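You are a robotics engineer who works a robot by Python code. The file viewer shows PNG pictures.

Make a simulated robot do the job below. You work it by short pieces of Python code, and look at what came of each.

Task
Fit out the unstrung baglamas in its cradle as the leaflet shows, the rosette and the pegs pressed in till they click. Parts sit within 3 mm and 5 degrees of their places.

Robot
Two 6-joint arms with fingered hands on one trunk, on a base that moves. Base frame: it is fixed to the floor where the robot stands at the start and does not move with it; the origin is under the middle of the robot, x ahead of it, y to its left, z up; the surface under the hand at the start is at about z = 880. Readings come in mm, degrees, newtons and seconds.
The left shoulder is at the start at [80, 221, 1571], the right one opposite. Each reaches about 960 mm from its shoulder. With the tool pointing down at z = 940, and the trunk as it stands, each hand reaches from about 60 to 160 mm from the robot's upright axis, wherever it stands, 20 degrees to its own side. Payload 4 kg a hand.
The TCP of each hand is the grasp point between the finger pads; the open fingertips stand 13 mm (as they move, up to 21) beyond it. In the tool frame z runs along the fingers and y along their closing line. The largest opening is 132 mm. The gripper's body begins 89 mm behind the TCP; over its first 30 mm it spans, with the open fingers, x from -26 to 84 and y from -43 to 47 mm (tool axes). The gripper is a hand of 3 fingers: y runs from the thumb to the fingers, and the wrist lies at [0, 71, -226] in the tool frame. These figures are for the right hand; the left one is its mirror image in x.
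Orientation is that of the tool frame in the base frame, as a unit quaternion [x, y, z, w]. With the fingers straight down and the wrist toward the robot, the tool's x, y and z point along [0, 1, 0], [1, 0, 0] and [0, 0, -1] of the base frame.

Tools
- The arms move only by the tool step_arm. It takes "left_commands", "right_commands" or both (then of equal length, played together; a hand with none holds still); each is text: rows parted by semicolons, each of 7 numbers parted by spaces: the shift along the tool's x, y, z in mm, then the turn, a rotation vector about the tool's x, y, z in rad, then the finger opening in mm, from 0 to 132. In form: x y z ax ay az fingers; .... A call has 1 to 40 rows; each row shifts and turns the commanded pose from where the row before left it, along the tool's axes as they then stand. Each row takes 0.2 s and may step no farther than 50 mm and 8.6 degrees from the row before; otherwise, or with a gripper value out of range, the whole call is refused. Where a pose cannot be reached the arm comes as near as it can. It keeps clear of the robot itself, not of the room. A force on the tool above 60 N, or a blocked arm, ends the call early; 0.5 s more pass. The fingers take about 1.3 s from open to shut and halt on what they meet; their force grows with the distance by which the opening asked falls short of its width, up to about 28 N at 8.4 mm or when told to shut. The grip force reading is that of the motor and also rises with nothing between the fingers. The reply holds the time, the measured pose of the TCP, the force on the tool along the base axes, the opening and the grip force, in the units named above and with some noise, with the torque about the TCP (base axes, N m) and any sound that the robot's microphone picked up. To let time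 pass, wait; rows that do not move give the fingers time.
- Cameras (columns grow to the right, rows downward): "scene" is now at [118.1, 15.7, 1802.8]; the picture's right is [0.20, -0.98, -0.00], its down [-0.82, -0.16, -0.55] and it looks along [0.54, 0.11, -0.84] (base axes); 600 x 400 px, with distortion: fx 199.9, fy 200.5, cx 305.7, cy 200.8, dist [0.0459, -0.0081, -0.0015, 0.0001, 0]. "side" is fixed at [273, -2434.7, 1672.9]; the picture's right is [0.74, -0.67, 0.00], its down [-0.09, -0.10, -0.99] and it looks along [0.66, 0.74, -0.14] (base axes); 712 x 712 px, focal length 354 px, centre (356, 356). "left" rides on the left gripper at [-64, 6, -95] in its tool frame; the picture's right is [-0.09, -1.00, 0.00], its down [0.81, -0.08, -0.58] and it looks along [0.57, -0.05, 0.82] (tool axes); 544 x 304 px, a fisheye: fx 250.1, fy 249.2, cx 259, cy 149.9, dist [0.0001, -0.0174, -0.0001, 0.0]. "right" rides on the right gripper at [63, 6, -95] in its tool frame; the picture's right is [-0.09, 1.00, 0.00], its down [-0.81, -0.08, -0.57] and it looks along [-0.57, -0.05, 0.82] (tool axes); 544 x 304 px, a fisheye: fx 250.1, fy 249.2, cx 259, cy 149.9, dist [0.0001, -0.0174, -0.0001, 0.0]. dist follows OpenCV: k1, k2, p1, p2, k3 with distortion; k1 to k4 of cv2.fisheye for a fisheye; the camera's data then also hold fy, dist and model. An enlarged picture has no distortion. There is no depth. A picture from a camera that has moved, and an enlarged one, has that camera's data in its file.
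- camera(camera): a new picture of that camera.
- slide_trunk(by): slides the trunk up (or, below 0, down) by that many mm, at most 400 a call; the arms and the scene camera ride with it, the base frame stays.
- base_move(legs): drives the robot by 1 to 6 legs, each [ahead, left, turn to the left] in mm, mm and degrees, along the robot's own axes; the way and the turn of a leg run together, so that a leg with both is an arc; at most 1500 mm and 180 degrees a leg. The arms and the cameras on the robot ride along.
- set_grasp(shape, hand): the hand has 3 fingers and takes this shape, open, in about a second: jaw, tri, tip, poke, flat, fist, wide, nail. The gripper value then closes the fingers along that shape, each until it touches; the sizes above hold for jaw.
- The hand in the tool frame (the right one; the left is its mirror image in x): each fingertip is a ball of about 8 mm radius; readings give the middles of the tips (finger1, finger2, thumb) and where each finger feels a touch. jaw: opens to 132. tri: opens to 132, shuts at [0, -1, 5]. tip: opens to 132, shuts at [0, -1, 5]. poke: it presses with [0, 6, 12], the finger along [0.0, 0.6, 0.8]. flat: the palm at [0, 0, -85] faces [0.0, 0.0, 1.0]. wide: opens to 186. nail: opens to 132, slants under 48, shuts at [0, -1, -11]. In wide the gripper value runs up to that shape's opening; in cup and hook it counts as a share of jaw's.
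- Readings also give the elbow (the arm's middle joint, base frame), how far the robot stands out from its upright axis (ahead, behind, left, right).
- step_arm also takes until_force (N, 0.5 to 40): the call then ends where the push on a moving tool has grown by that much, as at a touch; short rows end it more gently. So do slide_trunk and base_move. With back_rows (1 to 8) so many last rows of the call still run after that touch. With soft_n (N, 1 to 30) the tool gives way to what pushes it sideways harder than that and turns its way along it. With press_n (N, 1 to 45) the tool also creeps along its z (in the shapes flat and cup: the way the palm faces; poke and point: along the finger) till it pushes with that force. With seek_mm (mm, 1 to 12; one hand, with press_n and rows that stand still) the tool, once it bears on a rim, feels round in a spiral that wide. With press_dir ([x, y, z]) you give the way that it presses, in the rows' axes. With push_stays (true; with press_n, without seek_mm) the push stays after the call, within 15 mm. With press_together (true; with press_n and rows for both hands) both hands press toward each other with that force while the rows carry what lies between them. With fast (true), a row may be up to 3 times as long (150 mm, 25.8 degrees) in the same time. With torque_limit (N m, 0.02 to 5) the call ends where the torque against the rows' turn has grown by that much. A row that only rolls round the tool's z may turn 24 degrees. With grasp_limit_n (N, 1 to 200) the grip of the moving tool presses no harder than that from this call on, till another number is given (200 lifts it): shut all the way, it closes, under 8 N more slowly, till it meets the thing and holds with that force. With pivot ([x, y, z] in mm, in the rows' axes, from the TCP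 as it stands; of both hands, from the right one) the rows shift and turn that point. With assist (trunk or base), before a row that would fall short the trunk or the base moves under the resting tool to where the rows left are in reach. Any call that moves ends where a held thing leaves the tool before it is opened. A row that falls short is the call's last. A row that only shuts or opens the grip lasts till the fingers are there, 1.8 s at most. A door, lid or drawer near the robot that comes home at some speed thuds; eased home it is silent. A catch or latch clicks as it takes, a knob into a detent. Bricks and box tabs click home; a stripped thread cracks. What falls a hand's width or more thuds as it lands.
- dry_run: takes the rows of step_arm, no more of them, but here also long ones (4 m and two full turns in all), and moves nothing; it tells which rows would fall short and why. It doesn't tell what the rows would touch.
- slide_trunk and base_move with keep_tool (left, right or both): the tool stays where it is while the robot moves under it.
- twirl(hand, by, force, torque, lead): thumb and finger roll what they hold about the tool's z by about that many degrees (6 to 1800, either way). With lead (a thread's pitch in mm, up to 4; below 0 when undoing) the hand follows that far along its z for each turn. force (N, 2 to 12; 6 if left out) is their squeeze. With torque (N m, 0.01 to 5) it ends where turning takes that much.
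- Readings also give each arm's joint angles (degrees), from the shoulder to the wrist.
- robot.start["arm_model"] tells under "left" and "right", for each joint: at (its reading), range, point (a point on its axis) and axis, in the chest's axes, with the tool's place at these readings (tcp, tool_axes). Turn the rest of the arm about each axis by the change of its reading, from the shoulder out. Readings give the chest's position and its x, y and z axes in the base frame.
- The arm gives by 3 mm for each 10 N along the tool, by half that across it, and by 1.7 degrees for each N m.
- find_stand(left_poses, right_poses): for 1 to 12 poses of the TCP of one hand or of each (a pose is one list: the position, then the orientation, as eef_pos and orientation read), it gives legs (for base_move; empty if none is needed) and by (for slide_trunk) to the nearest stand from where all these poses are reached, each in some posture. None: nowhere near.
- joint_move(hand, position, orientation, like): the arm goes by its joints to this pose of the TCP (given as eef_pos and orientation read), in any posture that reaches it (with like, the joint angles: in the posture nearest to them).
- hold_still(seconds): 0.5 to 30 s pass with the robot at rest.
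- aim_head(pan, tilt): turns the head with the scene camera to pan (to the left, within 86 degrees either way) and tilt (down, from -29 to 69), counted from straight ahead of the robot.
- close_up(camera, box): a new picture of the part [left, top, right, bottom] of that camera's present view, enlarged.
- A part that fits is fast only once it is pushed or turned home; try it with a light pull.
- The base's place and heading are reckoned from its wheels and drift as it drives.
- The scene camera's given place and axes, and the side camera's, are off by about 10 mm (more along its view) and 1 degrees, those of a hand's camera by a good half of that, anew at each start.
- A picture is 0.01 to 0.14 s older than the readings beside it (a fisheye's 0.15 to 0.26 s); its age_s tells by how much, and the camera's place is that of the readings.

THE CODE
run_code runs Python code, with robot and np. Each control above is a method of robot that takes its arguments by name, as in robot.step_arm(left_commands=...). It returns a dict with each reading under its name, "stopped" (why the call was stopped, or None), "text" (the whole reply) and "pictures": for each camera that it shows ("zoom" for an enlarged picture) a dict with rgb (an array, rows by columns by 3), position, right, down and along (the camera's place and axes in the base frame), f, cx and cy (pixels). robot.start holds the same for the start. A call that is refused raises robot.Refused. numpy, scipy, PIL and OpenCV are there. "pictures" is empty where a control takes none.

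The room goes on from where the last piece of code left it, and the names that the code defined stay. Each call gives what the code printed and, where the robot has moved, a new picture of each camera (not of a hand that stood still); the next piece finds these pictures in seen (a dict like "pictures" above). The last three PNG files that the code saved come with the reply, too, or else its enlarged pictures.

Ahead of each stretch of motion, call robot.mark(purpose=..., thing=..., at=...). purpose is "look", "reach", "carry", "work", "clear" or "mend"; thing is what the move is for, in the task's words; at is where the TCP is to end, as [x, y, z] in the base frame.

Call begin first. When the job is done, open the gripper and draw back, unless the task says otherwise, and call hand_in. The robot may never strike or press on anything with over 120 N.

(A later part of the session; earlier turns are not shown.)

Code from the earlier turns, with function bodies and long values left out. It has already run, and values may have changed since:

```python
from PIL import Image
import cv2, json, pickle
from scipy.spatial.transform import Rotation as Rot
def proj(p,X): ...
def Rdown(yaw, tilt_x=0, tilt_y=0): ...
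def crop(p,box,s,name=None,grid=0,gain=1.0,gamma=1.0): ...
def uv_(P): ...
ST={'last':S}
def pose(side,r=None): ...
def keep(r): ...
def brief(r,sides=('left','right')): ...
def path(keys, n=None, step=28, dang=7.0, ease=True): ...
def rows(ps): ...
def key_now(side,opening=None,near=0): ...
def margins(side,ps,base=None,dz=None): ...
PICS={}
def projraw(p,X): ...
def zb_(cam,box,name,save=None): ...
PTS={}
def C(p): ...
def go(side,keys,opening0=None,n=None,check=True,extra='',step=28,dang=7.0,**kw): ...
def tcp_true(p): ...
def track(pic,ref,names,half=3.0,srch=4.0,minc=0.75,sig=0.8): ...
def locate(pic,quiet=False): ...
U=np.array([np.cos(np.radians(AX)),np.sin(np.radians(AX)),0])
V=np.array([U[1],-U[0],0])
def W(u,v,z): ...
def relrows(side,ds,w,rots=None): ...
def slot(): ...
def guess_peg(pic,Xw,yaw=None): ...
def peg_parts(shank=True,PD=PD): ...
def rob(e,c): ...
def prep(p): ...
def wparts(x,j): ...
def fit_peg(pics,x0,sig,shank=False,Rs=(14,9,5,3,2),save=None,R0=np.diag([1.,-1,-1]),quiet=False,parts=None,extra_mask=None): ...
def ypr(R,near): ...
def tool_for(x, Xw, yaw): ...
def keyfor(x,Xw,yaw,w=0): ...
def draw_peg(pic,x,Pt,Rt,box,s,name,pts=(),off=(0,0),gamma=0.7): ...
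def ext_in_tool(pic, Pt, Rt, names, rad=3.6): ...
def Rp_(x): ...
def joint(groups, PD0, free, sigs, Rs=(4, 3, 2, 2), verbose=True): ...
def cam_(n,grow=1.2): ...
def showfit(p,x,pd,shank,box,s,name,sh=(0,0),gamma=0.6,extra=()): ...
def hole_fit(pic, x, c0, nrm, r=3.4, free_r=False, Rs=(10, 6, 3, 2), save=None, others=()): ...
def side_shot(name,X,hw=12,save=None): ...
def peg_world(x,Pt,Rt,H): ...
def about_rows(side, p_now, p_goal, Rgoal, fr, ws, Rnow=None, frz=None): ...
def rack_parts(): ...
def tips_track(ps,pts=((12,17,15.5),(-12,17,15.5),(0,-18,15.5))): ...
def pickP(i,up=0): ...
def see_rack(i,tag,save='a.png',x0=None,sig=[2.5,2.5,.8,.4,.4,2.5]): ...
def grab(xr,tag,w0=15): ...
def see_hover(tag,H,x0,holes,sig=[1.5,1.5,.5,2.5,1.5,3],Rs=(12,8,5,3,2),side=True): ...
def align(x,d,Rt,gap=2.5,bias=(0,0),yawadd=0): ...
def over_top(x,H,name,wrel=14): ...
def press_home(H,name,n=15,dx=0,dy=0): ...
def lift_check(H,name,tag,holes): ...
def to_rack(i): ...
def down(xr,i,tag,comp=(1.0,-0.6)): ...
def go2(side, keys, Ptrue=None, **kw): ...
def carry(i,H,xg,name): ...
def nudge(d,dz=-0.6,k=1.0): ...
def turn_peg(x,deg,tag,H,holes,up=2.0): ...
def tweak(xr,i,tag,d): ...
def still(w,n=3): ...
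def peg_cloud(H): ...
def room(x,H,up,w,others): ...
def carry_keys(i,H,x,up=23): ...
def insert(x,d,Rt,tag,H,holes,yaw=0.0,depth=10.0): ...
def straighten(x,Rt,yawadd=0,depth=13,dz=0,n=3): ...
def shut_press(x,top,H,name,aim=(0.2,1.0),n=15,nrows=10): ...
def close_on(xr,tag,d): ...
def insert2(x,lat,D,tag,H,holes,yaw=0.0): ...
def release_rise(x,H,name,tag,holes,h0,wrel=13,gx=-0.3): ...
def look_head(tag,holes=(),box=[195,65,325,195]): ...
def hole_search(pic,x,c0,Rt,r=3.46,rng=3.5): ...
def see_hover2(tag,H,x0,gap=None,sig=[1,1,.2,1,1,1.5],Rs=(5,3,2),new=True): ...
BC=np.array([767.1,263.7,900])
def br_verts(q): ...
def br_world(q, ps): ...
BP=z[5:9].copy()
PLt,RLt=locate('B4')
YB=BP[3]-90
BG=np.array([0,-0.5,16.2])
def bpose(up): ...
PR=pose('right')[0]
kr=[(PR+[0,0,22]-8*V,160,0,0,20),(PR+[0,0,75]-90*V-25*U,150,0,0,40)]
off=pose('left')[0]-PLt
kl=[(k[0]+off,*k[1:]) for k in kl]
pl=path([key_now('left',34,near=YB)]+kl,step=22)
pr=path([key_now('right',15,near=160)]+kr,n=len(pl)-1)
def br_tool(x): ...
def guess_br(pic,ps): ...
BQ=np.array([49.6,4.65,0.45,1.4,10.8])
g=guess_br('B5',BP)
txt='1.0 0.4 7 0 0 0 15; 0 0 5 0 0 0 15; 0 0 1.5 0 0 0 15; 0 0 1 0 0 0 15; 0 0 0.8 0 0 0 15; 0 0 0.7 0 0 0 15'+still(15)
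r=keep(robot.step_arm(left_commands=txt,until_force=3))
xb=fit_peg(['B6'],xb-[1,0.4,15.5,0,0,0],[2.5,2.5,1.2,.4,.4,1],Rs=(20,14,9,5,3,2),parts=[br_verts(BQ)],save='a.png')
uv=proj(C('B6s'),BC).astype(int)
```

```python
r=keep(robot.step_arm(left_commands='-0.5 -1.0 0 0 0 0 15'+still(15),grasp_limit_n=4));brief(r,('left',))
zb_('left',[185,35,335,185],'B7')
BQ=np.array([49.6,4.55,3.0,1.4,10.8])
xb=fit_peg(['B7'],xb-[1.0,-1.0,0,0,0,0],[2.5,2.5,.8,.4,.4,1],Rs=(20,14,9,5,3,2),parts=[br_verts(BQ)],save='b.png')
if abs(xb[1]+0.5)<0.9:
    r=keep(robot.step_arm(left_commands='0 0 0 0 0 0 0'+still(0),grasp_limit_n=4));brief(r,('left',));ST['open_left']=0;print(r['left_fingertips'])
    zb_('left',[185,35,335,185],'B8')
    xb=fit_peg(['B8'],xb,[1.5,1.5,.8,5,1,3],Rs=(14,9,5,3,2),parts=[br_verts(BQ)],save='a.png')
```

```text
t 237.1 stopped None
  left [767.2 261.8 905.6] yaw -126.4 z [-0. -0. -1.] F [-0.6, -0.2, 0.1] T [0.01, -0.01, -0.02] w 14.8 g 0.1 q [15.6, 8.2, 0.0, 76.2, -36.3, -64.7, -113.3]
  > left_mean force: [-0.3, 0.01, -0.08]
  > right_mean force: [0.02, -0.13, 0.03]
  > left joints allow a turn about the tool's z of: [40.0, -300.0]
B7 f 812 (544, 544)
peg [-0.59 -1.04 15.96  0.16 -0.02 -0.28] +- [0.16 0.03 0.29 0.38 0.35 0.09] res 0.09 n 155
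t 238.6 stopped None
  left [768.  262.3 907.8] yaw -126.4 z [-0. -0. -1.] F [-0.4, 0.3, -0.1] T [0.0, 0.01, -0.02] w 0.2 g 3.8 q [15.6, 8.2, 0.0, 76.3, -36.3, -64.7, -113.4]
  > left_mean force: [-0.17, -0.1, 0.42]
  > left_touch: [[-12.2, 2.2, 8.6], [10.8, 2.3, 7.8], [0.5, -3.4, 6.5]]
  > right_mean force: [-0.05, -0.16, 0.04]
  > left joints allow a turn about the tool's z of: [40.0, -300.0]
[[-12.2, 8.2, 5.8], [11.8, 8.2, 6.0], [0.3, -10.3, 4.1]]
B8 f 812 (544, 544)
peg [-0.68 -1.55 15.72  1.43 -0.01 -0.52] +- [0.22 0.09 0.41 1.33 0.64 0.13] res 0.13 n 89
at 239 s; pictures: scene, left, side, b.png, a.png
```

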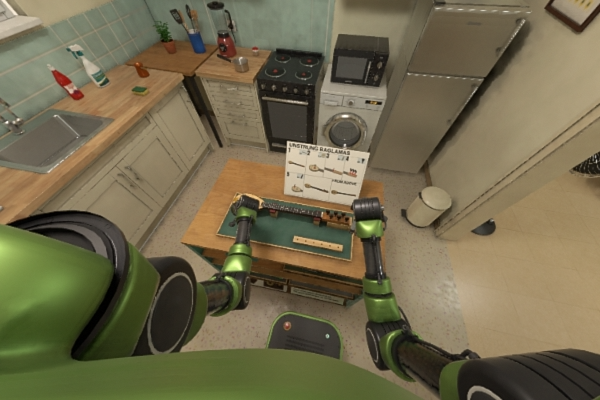

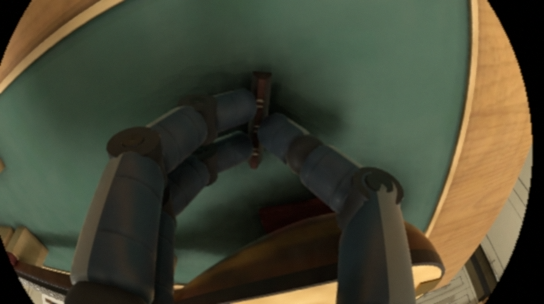

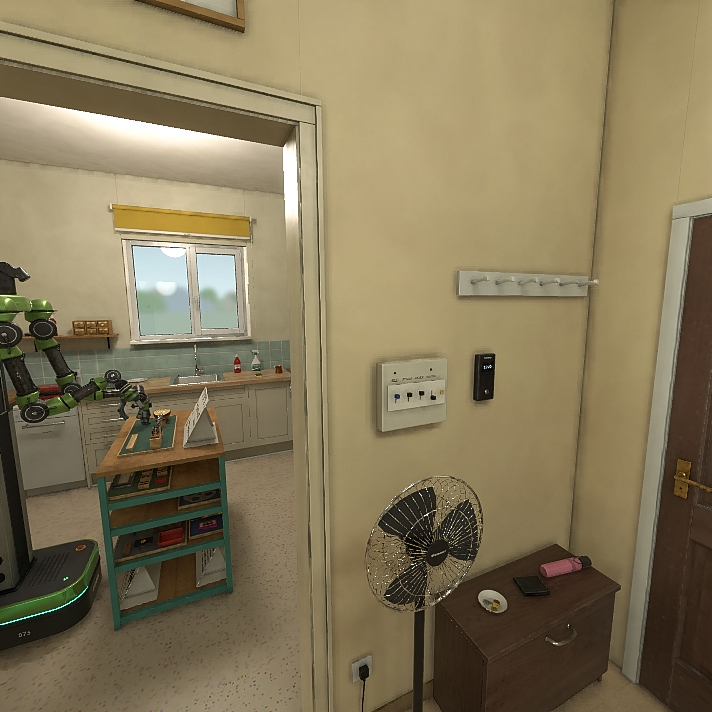

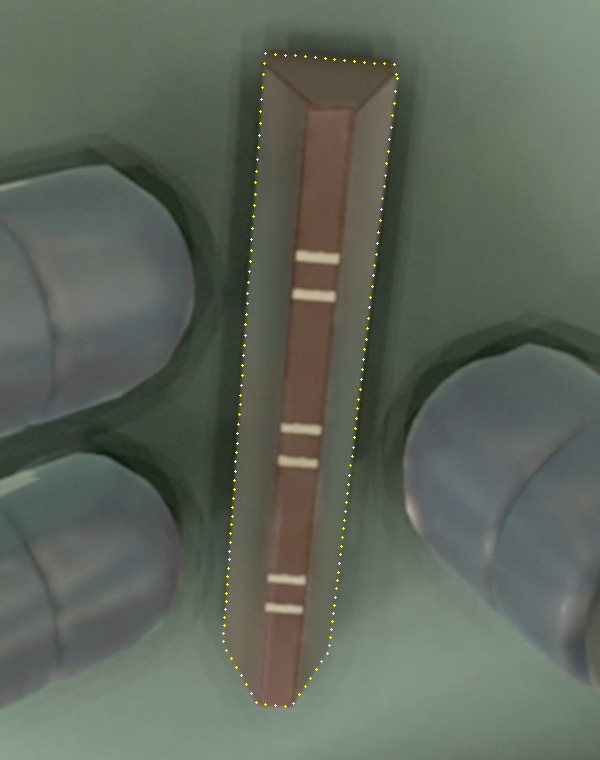

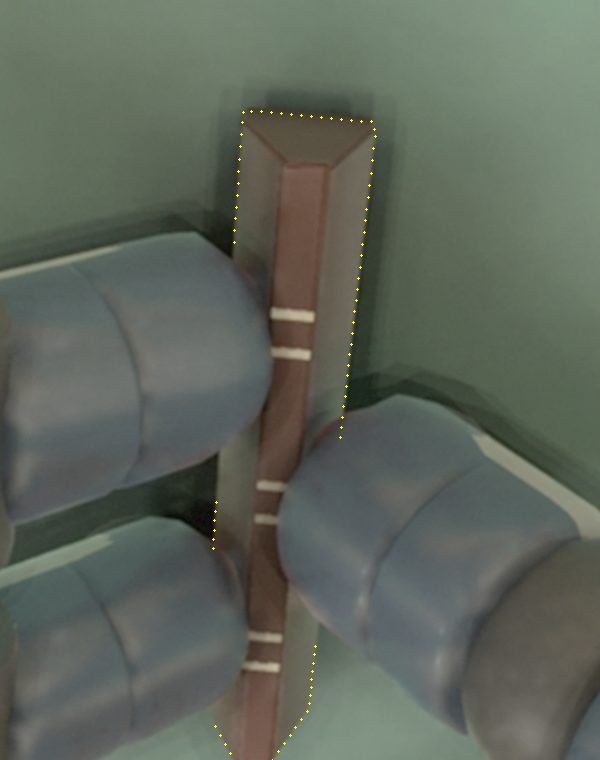

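```python
BT=np.array([875.2,283.4,962.35])
robot.mark(purpose='carry',thing='bridge',at=list(map(float,BT+[0,0,16])))
r=keep(robot.step_arm(left_commands='0 0 -3 0 0 0 0; 0 0 -5 0 0 0 0'+still(0)));brief(r,('left',));print(r['left_fingertips'])
zb_('left',[185,35,335,185],'B9','b.png')
xb2=fit_peg(['B9'],xb,[1.5,1.5,.8,8,2,3],Rs=(14,9,5,3,2),parts=[br_verts(BQ)],save='a.png')
```

```text
t 239.6 stopped None
  left [767.9 263.4 914. ] yaw -126.4 z [-0. -0. -1.] F [-0.4, 0.1, 0.3] T [-0.05, -0.03, 0.01] w 0.2 g 4.0 q [15.7, 8.0, 0.0, 77.8, -35.9, -65.8, -114.4]
  > left_mean force: [-0.37, 0.37, 0.34]
  > left_touch: [[-12.0, 2.0, 8.5], [10.7, 2.0, 8.2], [0.2, -2.9, 6.7]]
  > right_mean force: [-0.01, -0.06, -0.06]
  > left joints allow a turn about the tool's z of: [40.0, -300.0]
[[-12.2, 8.2, 5.8], [11.8, 8.2, 6.0], [0.3, -10.3, 4.1]]
B9 f 812 (544, 544)
peg [-1.03 -1.92 16.2   2.71  0.18 -0.43] +- [0.24 0.1  0.44 1.49 0.76 0.13] res 0.11 n 91
at 240 s; pictures: scene, left, side, b.png, a.png
```

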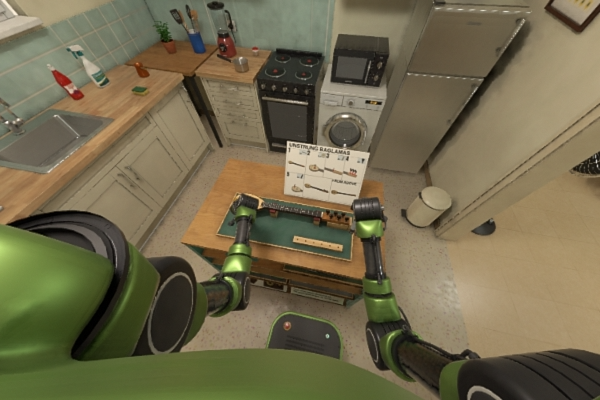

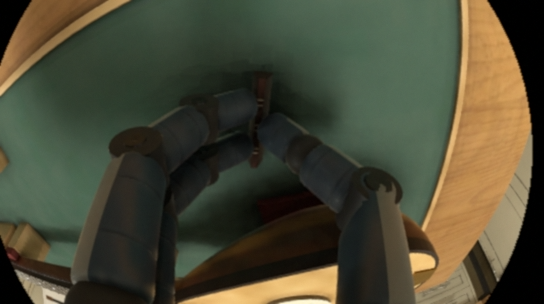

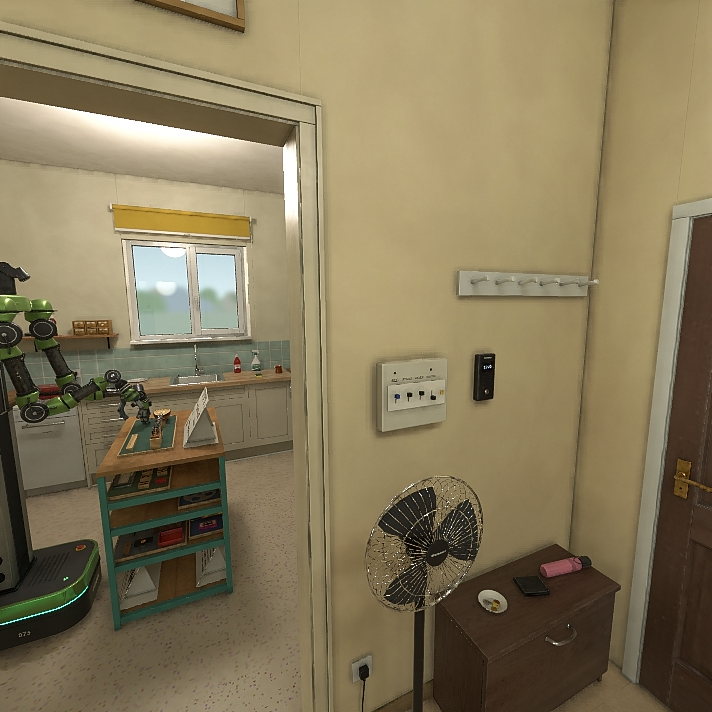

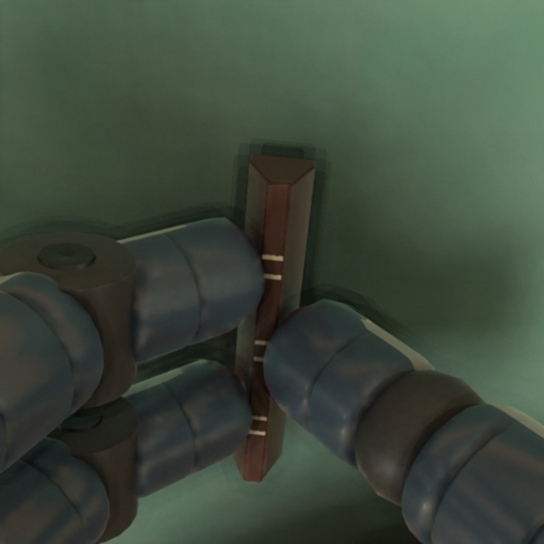

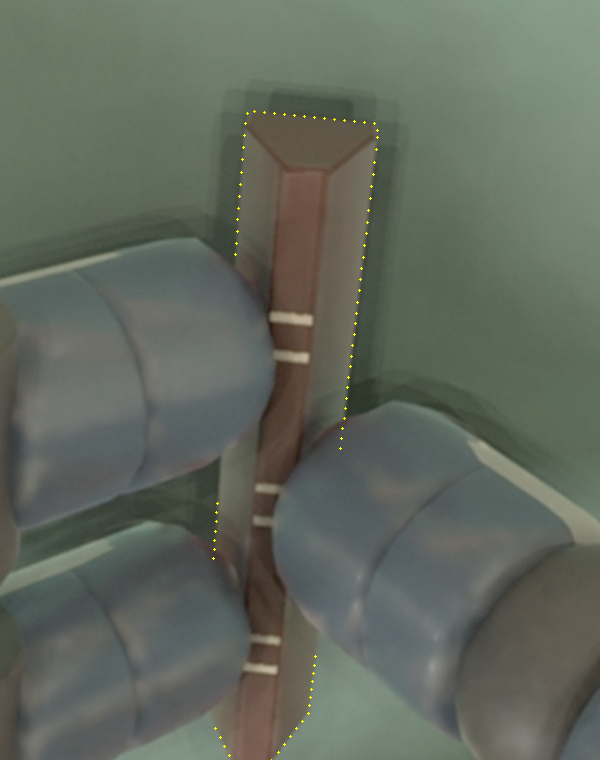

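```python
xb=xb2.copy();YT=-107.9
kend=keyfor(xb,BT+[0,0,7],YT,0);P0=pose('left')[0];print(kend)
keys=[(np.array([P0[0]+2,P0[1],960.]),-125,-0.5,0,0),(np.array([797,268,996.]),-119,-1.5,0,0),(np.array([858,281,995.]),-109.5,kend[2],kend[3],0),kend]
ps=path([key_now('left',0,near=-120)]+keys,step=22);m=margins('left',ps);print(m);tips_track(ps,((24,-2,16.3),(-26,-2,16.3),(0,-14,15.5)))
ok=all((P+R@[24,-2,16.3])[2]>968.5 or uv_(P+R@[24,-2,16.3])[1]<688 for P,R,g in ps);print(ok)
if ok and m[0].min()>5:
    r=go('left',keys,opening0=0,step=22,extra=still(0))
    zb_('left',[175,10,365,200],'B10','b.png')
    xb=fit_peg(['B10'],xb,[1.5,1.5,.6,4,2,3],Rs=(9,5,3,2),parts=[br_verts(BQ)],save='a.png')
```

```text
(array([875.86, 281.97, 985.62]), np.float64(-108.3321661330867), np.float64(-2.7060950459891164), np.float64(-0.16522529226180824), 0)
(array([49., 48., 46., 44., 41., 38., 35., 35., 34., 34., 35., 36., 37.]), array([  18.,   30.,    0.,   58.,  -36.,  -78., -103.]))
-126 [(481, 673, 898), (497, 626, 898), (500, 654, 898)]
-126 [(481, 673, 909), (497, 626, 909), (500, 654, 909)]
-126 [(481, 674, 922), (497, 626, 922), (500, 654, 923)]
-125 [(482, 674, 936), (497, 627, 936), (500, 655, 937)]
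-124 [(483, 677, 951), (497, 629, 951), (501, 657, 952)]
-122 [(488, 685, 968), (501, 637, 968), (506, 665, 969)]
-120 [(496, 697, 979), (506, 648, 979), (512, 676, 980)]
-117 [(505, 711, 980), (512, 662, 980), (520, 689, 980)]
-113 [(516, 728, 979), (521, 678, 979), (531, 706, 980)]
-111 [(527, 744, 979), (529, 694, 979), (540, 721, 979)]
-109 [(533, 756, 978), (534, 706, 978), (545, 733, 979)]
-109 [(536, 765, 974), (537, 715, 974), (549, 741, 974)]
-108 [(539, 771, 969), (539, 721, 969), (551, 747, 969)]
True
t 242.7 stopped None
  left [875.4 282.6 989. ] yaw -108.4 z [-0.01 -0.04 -1.  ] F [0.2, -0.2, 0.6] T [-0.01, 0.0, 0.0] w 0.2 g 4.0 q [18.2, 29.0, 0.0, 60.1, -36.1, -78.2, -104.0]
  > left_mean force: [0.19, 0.11, -0.18]
  > left_touch: [[-12.0, 1.0, 8.7], [10.9, 0.9, 8.1], [0.5, -3.7, 8.3]]
  > right_mean force: [-0.03, -0.25, 0.11]
  > left joints allow a turn about the tool's z of: [60.0, -60.0]
  rows 12 min margin 34.0 err [-0.46  0.63  3.38] tips [[-11.6, 7.0, 6.3], [12.3, 7.5, 6.8], [0.4, -9.3, 5.1]]
B10 f 598 (544, 544)
peg [-1.17 -2.24 16.56  2.34 -0.2  -0.38] +- [0.27 0.14 0.49 2.08 0.93 0.22] res 0.15 n 63
at 243 s; pictures: scene, left, side, b.png, a.png
```

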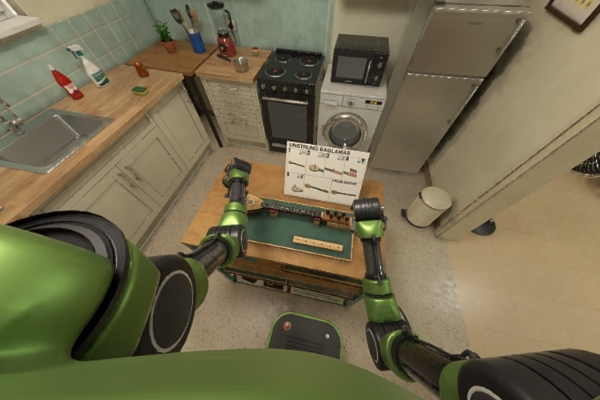

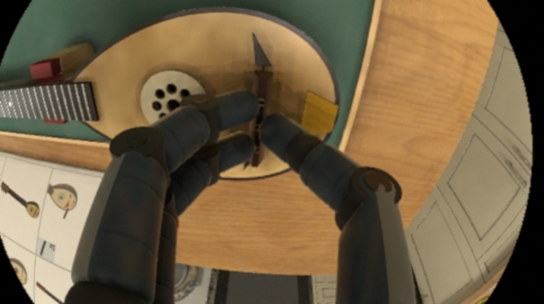

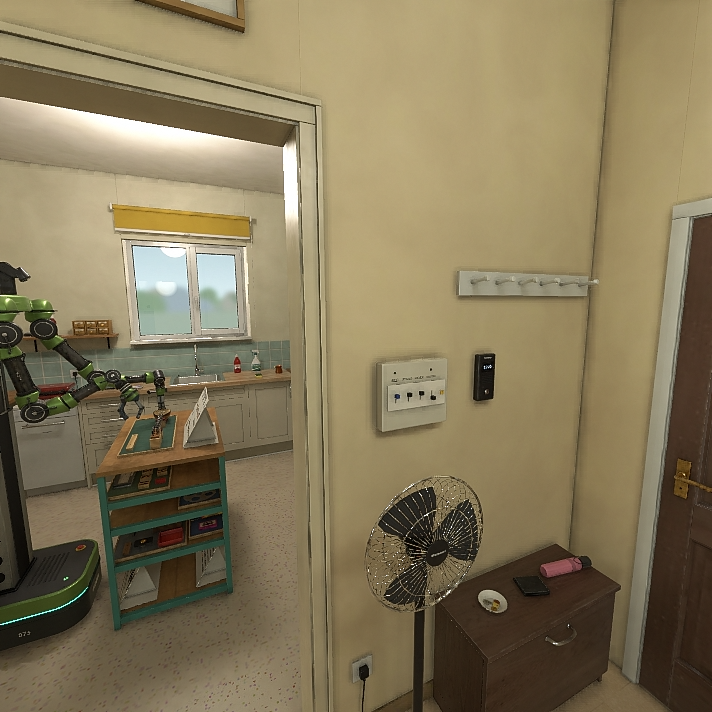

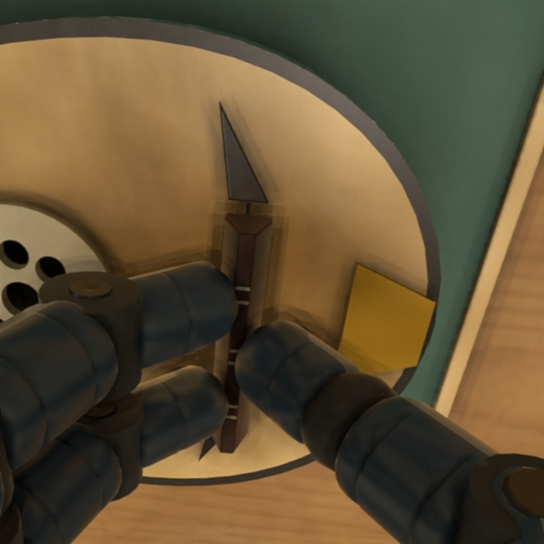

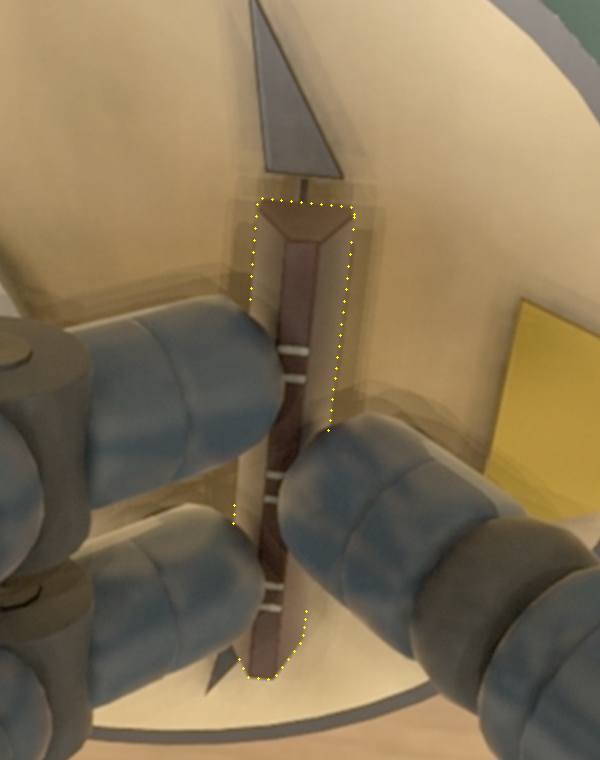

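```python
def see_bridge(tag,x0,new=True,save='a.png'):
    if new: zb_('left',[175,10,365,200],tag)
    track(tag,'L12c',['aN','aNn','aNt','tN'],minc=0.7);Pt,Rt=locate(tag)
    x=fit_peg([tag],x0,[1.5,1.5,.4,3,2,3],Rs=(9,5,3,2),parts=[br_verts(BQ)])
    d=BT-(Pt+Rt@x[:3]);a=ypr(Rt@Rot.from_rotvec(x[3:],degrees=True).as_matrix(),YT)
    print('to go u %.2f v %.2f z %.2f; yaw err %.1f lean'%(d@U,d@V,d[2],a[0]-YT),a[1:])
    p=C(tag);im=crop(PICS[tag],[130,70,400,480],2,gamma=0.7)
    for X,c in [(Pt+br_tool(x)@Rt.T,(255,255,0)),(np.array([PTS[n] for n in ('aN','aNn','aNt','tN','aF','aFt','lF')]),(0,255,255))]:
        for uv in (proj(p,X)-[130,70]+.5)*2-.5: cv2.circle(im,(int(round(uv[0])),int(round(uv[1]))),2,c,-1)
    Image.fromarray(im).save(save);return x,d,a
xb,d,a=see_bridge('B10',xb,new=False,save='b.png')
if np.linalg.norm(d[:2])<4 and -13<d[2]<-5:
    h=d*[1,1,0];D=-d[2]-2.2;ya=np.radians(YT-a[0])
    r=keep(robot.step_arm(left_commands=relrows('left',[h*0.7+[0,0,-D*0.55],h*0.3+[0,0,-D*0.45]],0,rots=[[0,0,ya],[0,0,0]])+still(0)));brief(r,('left',));print(r['left_fingertips'])
    xb,d,a=see_bridge('B11',xb)
```

```text
B10 {'aN': (0.93, [0.1, 0.0]), 'aNn': (0.6, [-3.5, 0.4]), 'aNt': (0.61, [0.0, 0.0]), 'tN': (0.91, [-0.1, -0.1])}
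shot [-0.    0.13 -0.41 -0.    0.    0.  ] max res 0.5 tcp [875.26 282.   988.89] reading [875.4, 282.6, 989.0]
peg [-1.11 -2.24 16.68  2.26 -0.09 -0.37] +- [0.21 0.13 0.36 1.89 0.82 0.21] res 0.14 n 64
to go u -0.18 v 0.58 z -9.77; yaw err -0.2 lean [-0.36 -0.  ]
t 243.8 stopped None
  left [875.9 281.1 979.5] yaw -108.0 z [-0.01 -0.05 -1.  ] F [0.4, 0.5, 0.8] T [0.0, -0.02, 0.0] w 0.2 g 3.7 q [18.2, 29.6, 0.0, 57.9, -36.3, -77.3, -102.7]
  > left_mean force: [-0.31, 0.09, -0.44]
  > left_touch: [[-12.9, 0.5, 8.1], [11.1, 0.2, 8.1], [0.2, -4.3, 8.1]]
  > right_mean force: [0.15, -0.05, 0.05]
  > left joints allow a turn about the tool's z of: [60.0, -50.0]
[[-11.6, 7.0, 6.3], [12.3, 7.5, 6.8], [0.4, -9.3, 5.1]]
B11 f 598 (544, 544)
B11 {'aN': (0.93, [-0.5, -0.6]), 'aNn': (0.71, [3.7, -0.8]), 'aNt': (0.67, [2.3, -1.3]), 'tN': (0.89, [-0.9, -0.9])}
shot [ 0.55  0.58 -0.74 -0.01  0.01  0.03] max res 27.2 tcp [875.91 281.48 980.85] reading [875.9, 281.1, 979.5]
peg [-1.04 -2.29 16.75  2.86  0.24 -0.42] +- [0.21 0.14 0.36 1.91 0.84 0.25] res 0.14 n 65
to go u 0.09 v -0.23 z -1.66; yaw err 0.3 lean [0.21 0.25]
at 244 s; pictures: scene, left, side, b.png, a.png
```

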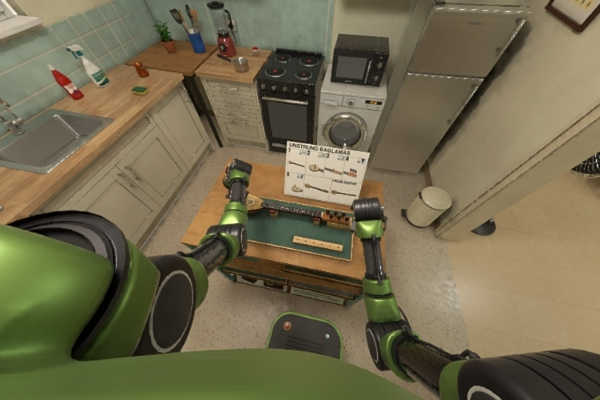

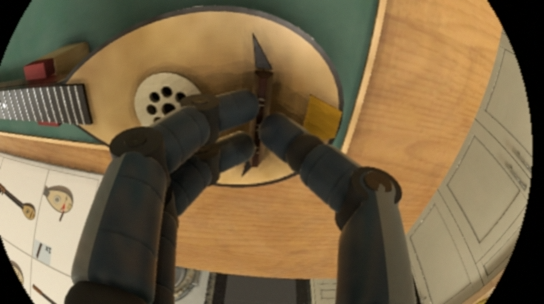

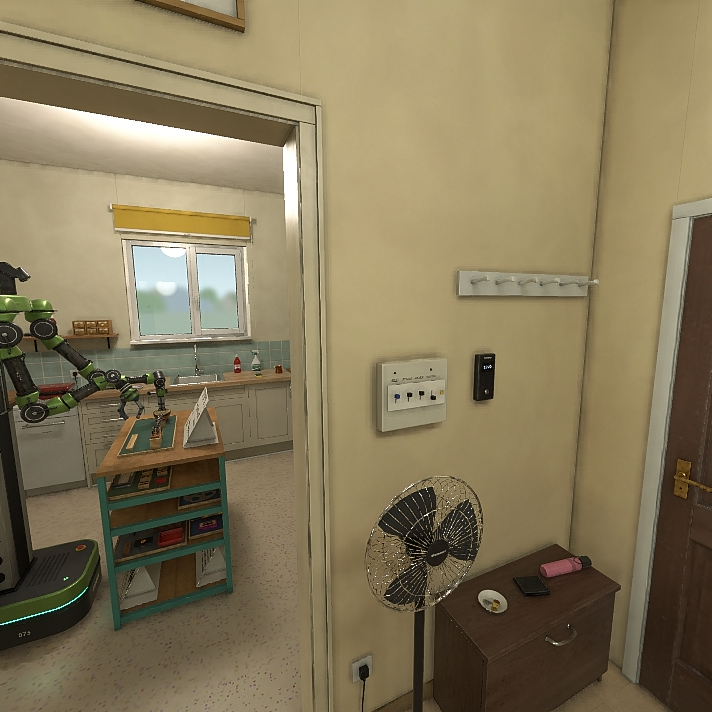

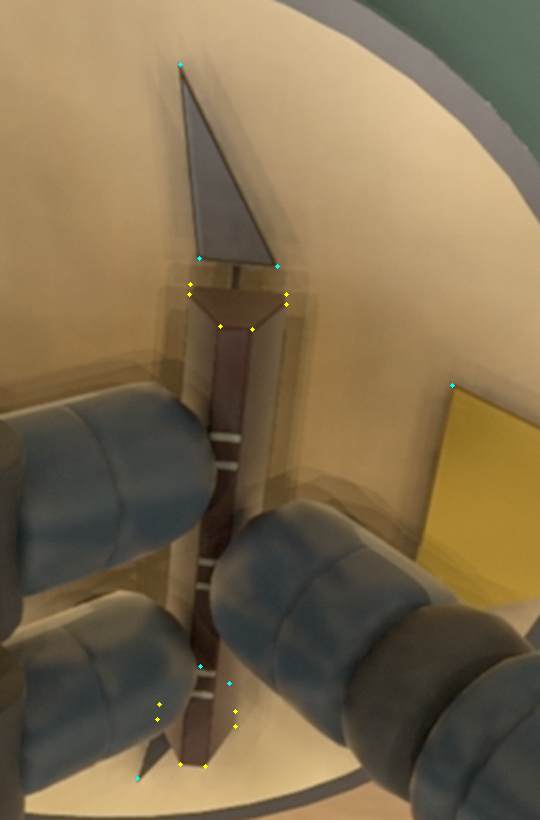

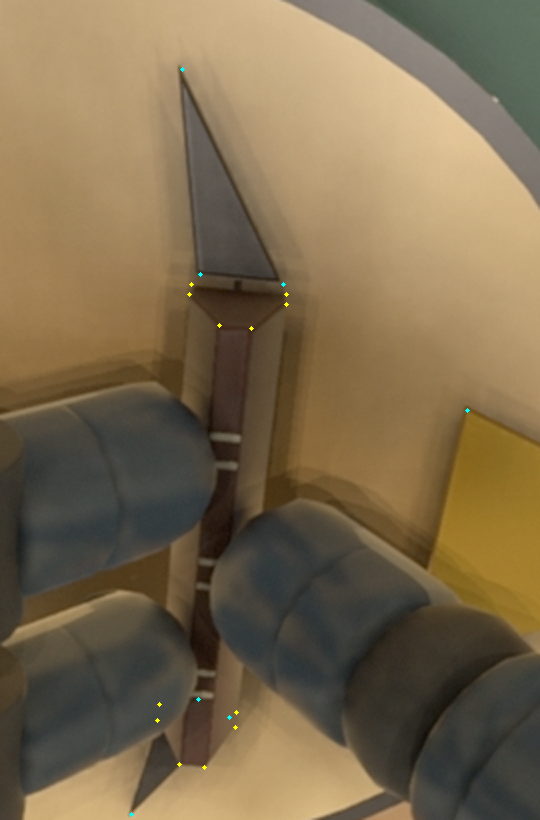

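```python
r=keep(robot.step_arm(left_commands=relrows('left',[[0,0,-1.0],[0,0,-0.8],[0,0,-0.7],[0,0,-0.5]],0)+still(0),until_force=2.5));brief(r,('left',));print(r['left_fingertips'])
xb,d,a=see_bridge('B12',xb)
side_shot('B12s',BT,8);uv=proj(C('B12s'),BT).astype(int);crop(PICS['B12s'],[uv[0]-110,uv[1]-70,uv[0]+110,uv[1]+40],5,'b.png',gamma=0.7);
```

```text
t 245.5 stopped stopped in row 6 (left hand): the force on the tool changed by as much as was asked; the commanded pose now lies on the row's line, as far along as the tool got
  left [876.9 282.2 977.9] yaw -108.0 z [-0.01 -0.05 -1.  ] F [-0.4, -0.4, 1.7] T [-0.02, 0.01, 0.01] w 0.2 g 4.4 q [18.2, 29.9, 0.0, 57.1, -36.4, -76.8, -102.4]
  > left_mean force: [-1.35, -0.57, 2.07]
  > left_touch: [[-12.7, 1.2, 8.4], [12.2, 1.1, 7.8], [0.4, -3.2, 6.7]]
  > right_mean force: [0.45, 0.06, 0.43]
  > left joints allow a turn about the tool's z of: [60.0, -50.0]
  > stopped in row 6 (left hand): the force on the tool changed by as much as was asked; the commanded pose now lies on the row's line, as far along as the tool got
[[-11.6, 7.0, 6.3], [12.3, 7.5, 6.8], [0.4, -9.3, 5.1]]
B12 f 598 (544, 544)
B12 {'aN': (0.93, [0.2, 0.5]), 'aNn': (0.65, [4.0, 0.4]), 'aNt': (0.67, [3.3, 0.2]), 'tN': (0.88, [0.1, 0.3])}
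shot [-0.45  0.07 -0.35  0.    0.   -0.02] max res 0.5 tcp [876.88 281.83 979.1 ] reading [876.9, 282.2, 977.9]
peg [-1.03 -2.23 16.76  3.64  0.51  0.01] +- [0.21 0.14 0.36 1.87 0.88 0.25] res 0.14 n 65
to go u -0.45 v -1.08 z 0.10; yaw err -0.1 lean [0.93 0.59]
B12s f 5661 (712, 712)
at 245 s; pictures: scene, side, a.png, b.png
```

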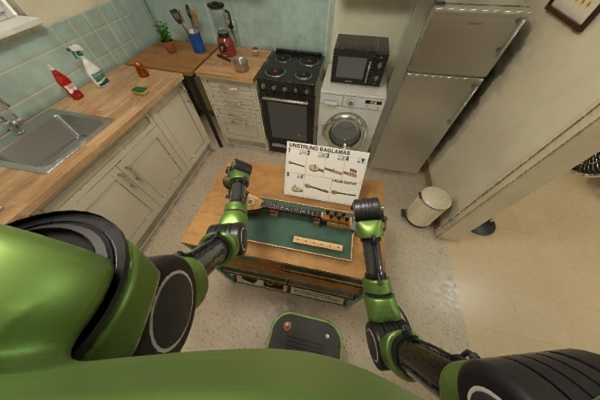

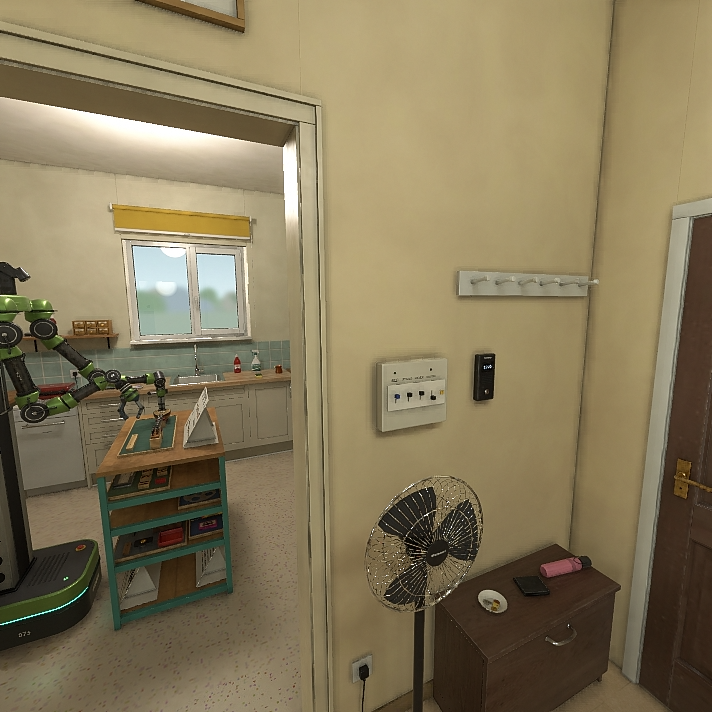

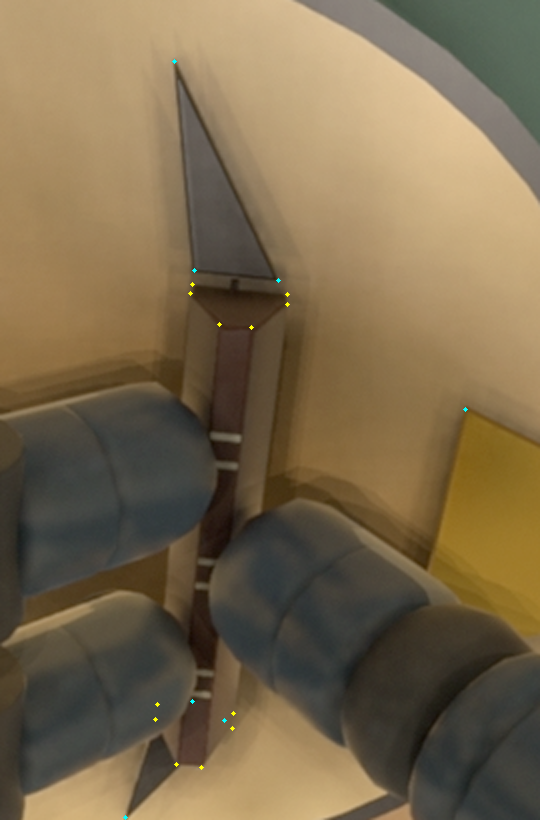

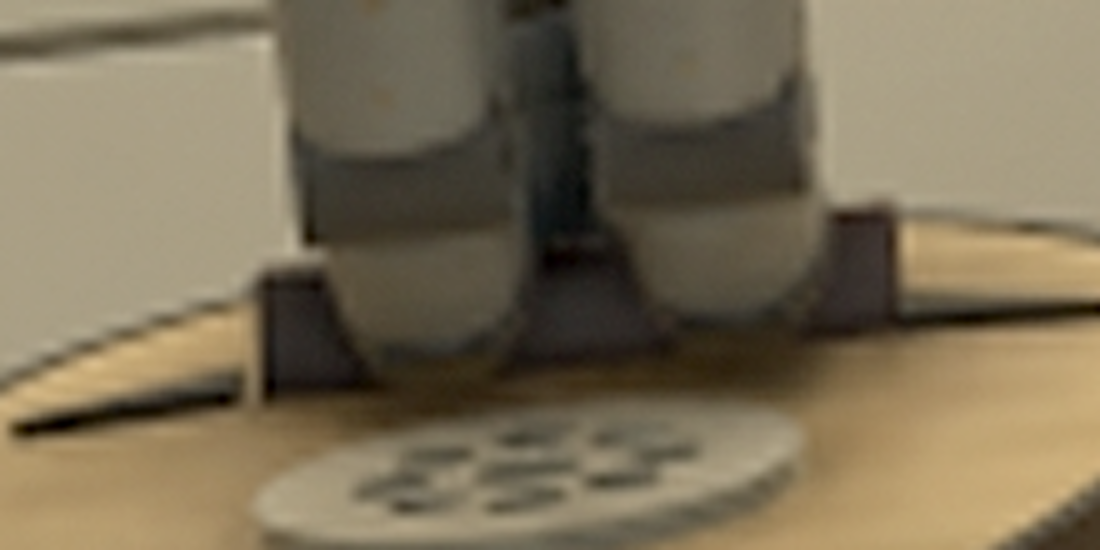

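```python
robot.mark(purpose='clear',thing='bridge',at=list(map(float,BT+[0,0,55])))
r=keep(robot.step_arm(left_commands='0 0 0 0 0 0 16; '+relrows('left',[[0,0,7],[0,0,14],[0,0,14],[0,0,6]],[16,20,30,34])+still(34)));brief(r,('left',));ST['open_left']=34
zb_('left',[175,0,365,190],'B13','b.png')
track('B13','L12c',['aN','tN','tF'],minc=0.7);Pt,Rt=locate('B13')
g=guess_br('B13',np.r_[BT+V,-17.9])
x=fit_peg(['B13'],g,[1.5,1.5,.6,3,2,3],Rs=(14,9,5,3,2),parts=[br_verts(BQ)],save='a.png')
d=(Pt+Rt@x[:3])-BT;a=ypr(Rt@Rot.from_rotvec(x[3:],degrees=True).as_matrix(),YT)
print('bridge - place u %.2f v %.2f z %.2f; yaw err %.1f lean'%(d@U,d@V,d[2],a[0]-YT),a[1:])
side_shot('B13s',BT,8);uv=proj(C('B13s'),BT).astype(int);crop(PICS['B13s'],[uv[0]-130,uv[1]-55,uv[0]+130,uv[1]+50],5,'c.png',gamma=0.7);
```

```text
t 248.0 stopped None
  left [ 877.9  281.8 1017.8] yaw -108.0 z [-0.01 -0.05 -1.  ] F [0.3, -0.3, 0.2] T [0.02, 0.01, -0.02] w 34.5 g 0.1 q [18.1, 29.1, 0.0, 65.2, -35.6, -82.7, -106.7]
  > left_mean force: [-0.23, -0.09, -0.03]
  > right_mean force: [0.4, 0.26, -0.1]
  > left joints allow a turn about the tool's z of: [60.0, -70.0]
B13 f 586 (544, 544)
B13 {'aN': (0.95, [1.1, 0.3]), 'tN': (0.88, [0.6, 0.0]), 'tF': (0.79, [-0.6, -3.7])}
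shot [-0.32  0.07 -2.03  0.    0.03 -0.05] max res 16.2 tcp [ 876.9   281.67 1020.13] reading [877.9, 281.8, 1017.8]
peg [-1.25 -4.14 57.19  2.78  0.73 -0.06] +- [0.23 0.14 0.52 2.37 1.33 0.24] res 0.29 n 95
bridge - place u 0.32 v 0.94 z 0.46; yaw err 0.1 lean [0.07 0.78]
B13s f 5661 (712, 712)
at 248 s; pictures: scene, left, side, b.png, a.png, c.png
```

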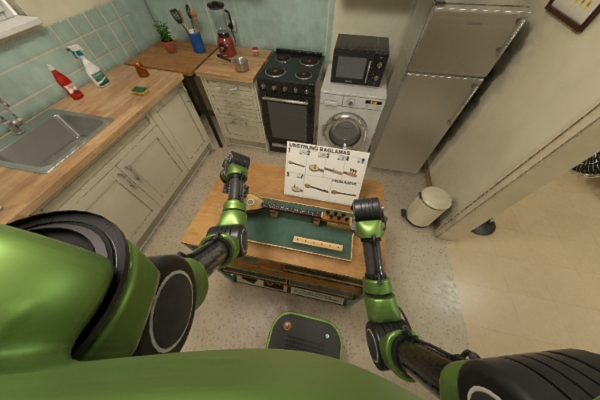

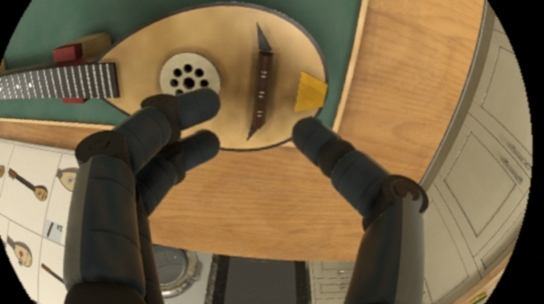

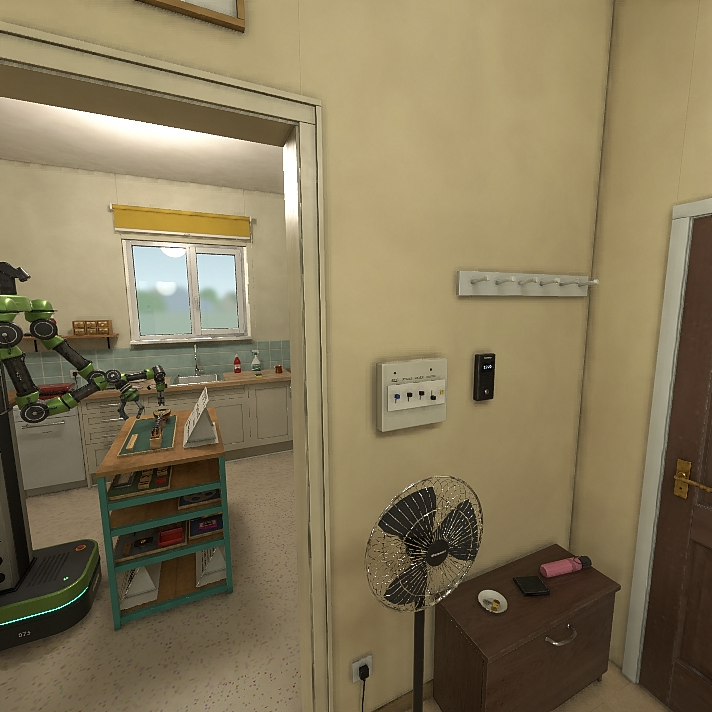

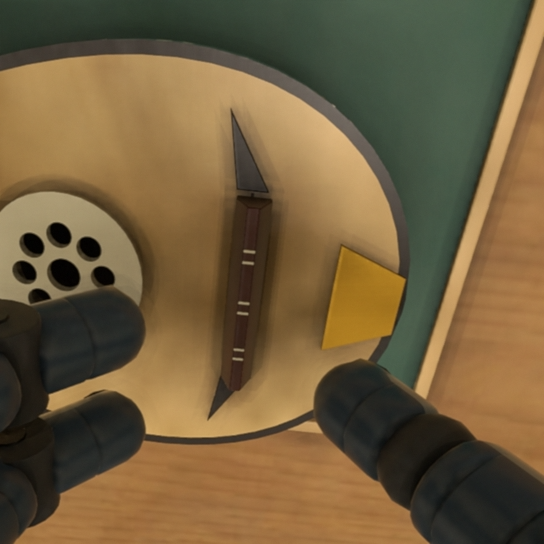

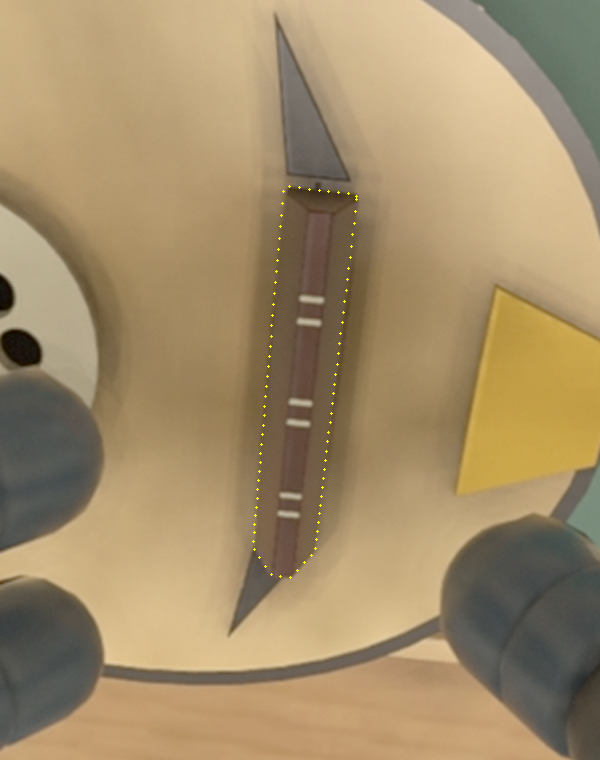

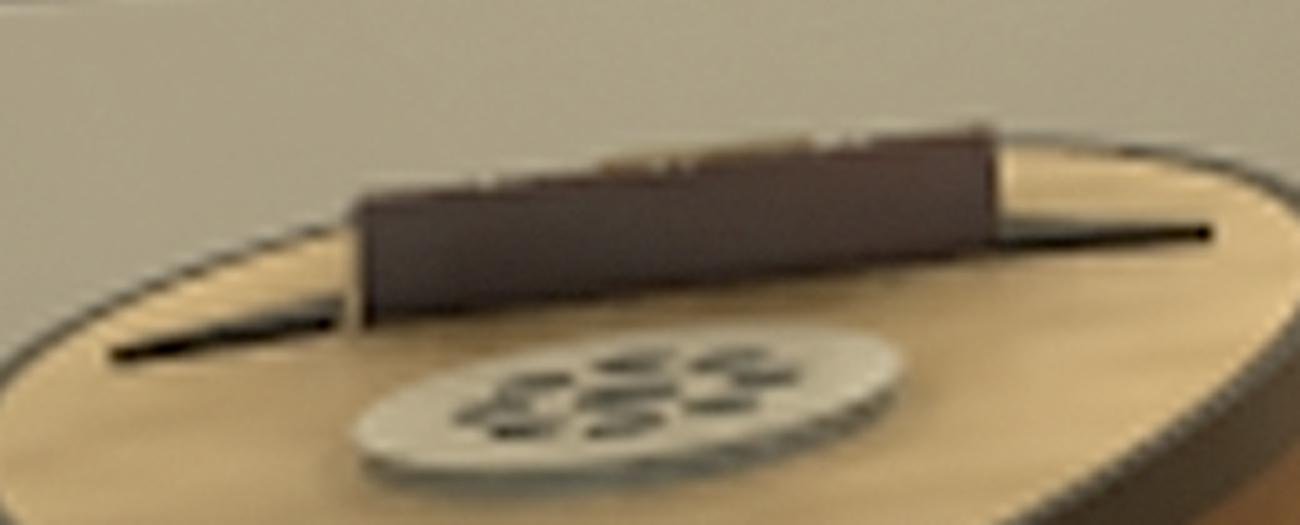

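```python
P0=pose('left')[0];Pe=P0+[0,0,75]-170*V+30*U
robot.mark(purpose='clear',thing='baglamas',at=list(map(float,Pe)))
r=go('left',[(P0+[0,0,25]-30*V+5*U,-108,-2,0,38),(Pe,-108,0,0,45)],opening0=34,extra=still(45))
r=robot.camera(camera='scene');p=dict(r['pictures']['scene']);p['cam']='scene'
uv=np.ravel(projraw(p,W(50,746,975)));zb_('scene',[uv[0]-24,uv[1]-16,uv[0]+24,uv[1]+16],'E1','a.png')
uv=np.ravel(projraw(p,[865,255,962]));zb_('scene',[uv[0]-21,uv[1]-14,uv[0]+21,uv[1]+14],'E2','b.png')
side_shot('E3',W(150,746,975),12,'c.png')
```

```text
t 250.7 stopped None
  left [ 724.4  362.8 1096.8] yaw -108.1 z [ 0. -0. -1.] F [0.0, -0.1, 0.3] T [0.03, -0.02, 0.03] w 44.7 g 0.1 q [28.0, 7.4, 0.0, 109.1, -34.7, -94.1, -127.1]
  > left_mean force: [-0.42, 0.3, 0.47]
  > right_mean force: [0.25, 0.11, -0.03]
  > left joints allow a turn about the tool's z of: [40.0, -30.0]
  rows 10 min margin 21.0 err [-0.96  0.18  4.  ] tips [[-12.3, 29.7, 5.1], [11.9, 29.7, 5.5], [0.1, -31.9, 4.2]]
E1 f 2482 (396, 600)
E2 f 2837 (396, 600)
E3 f 5661 (712, 712)
at 251 s; pictures: scene, left, side, a.png, b.png, c.png
```

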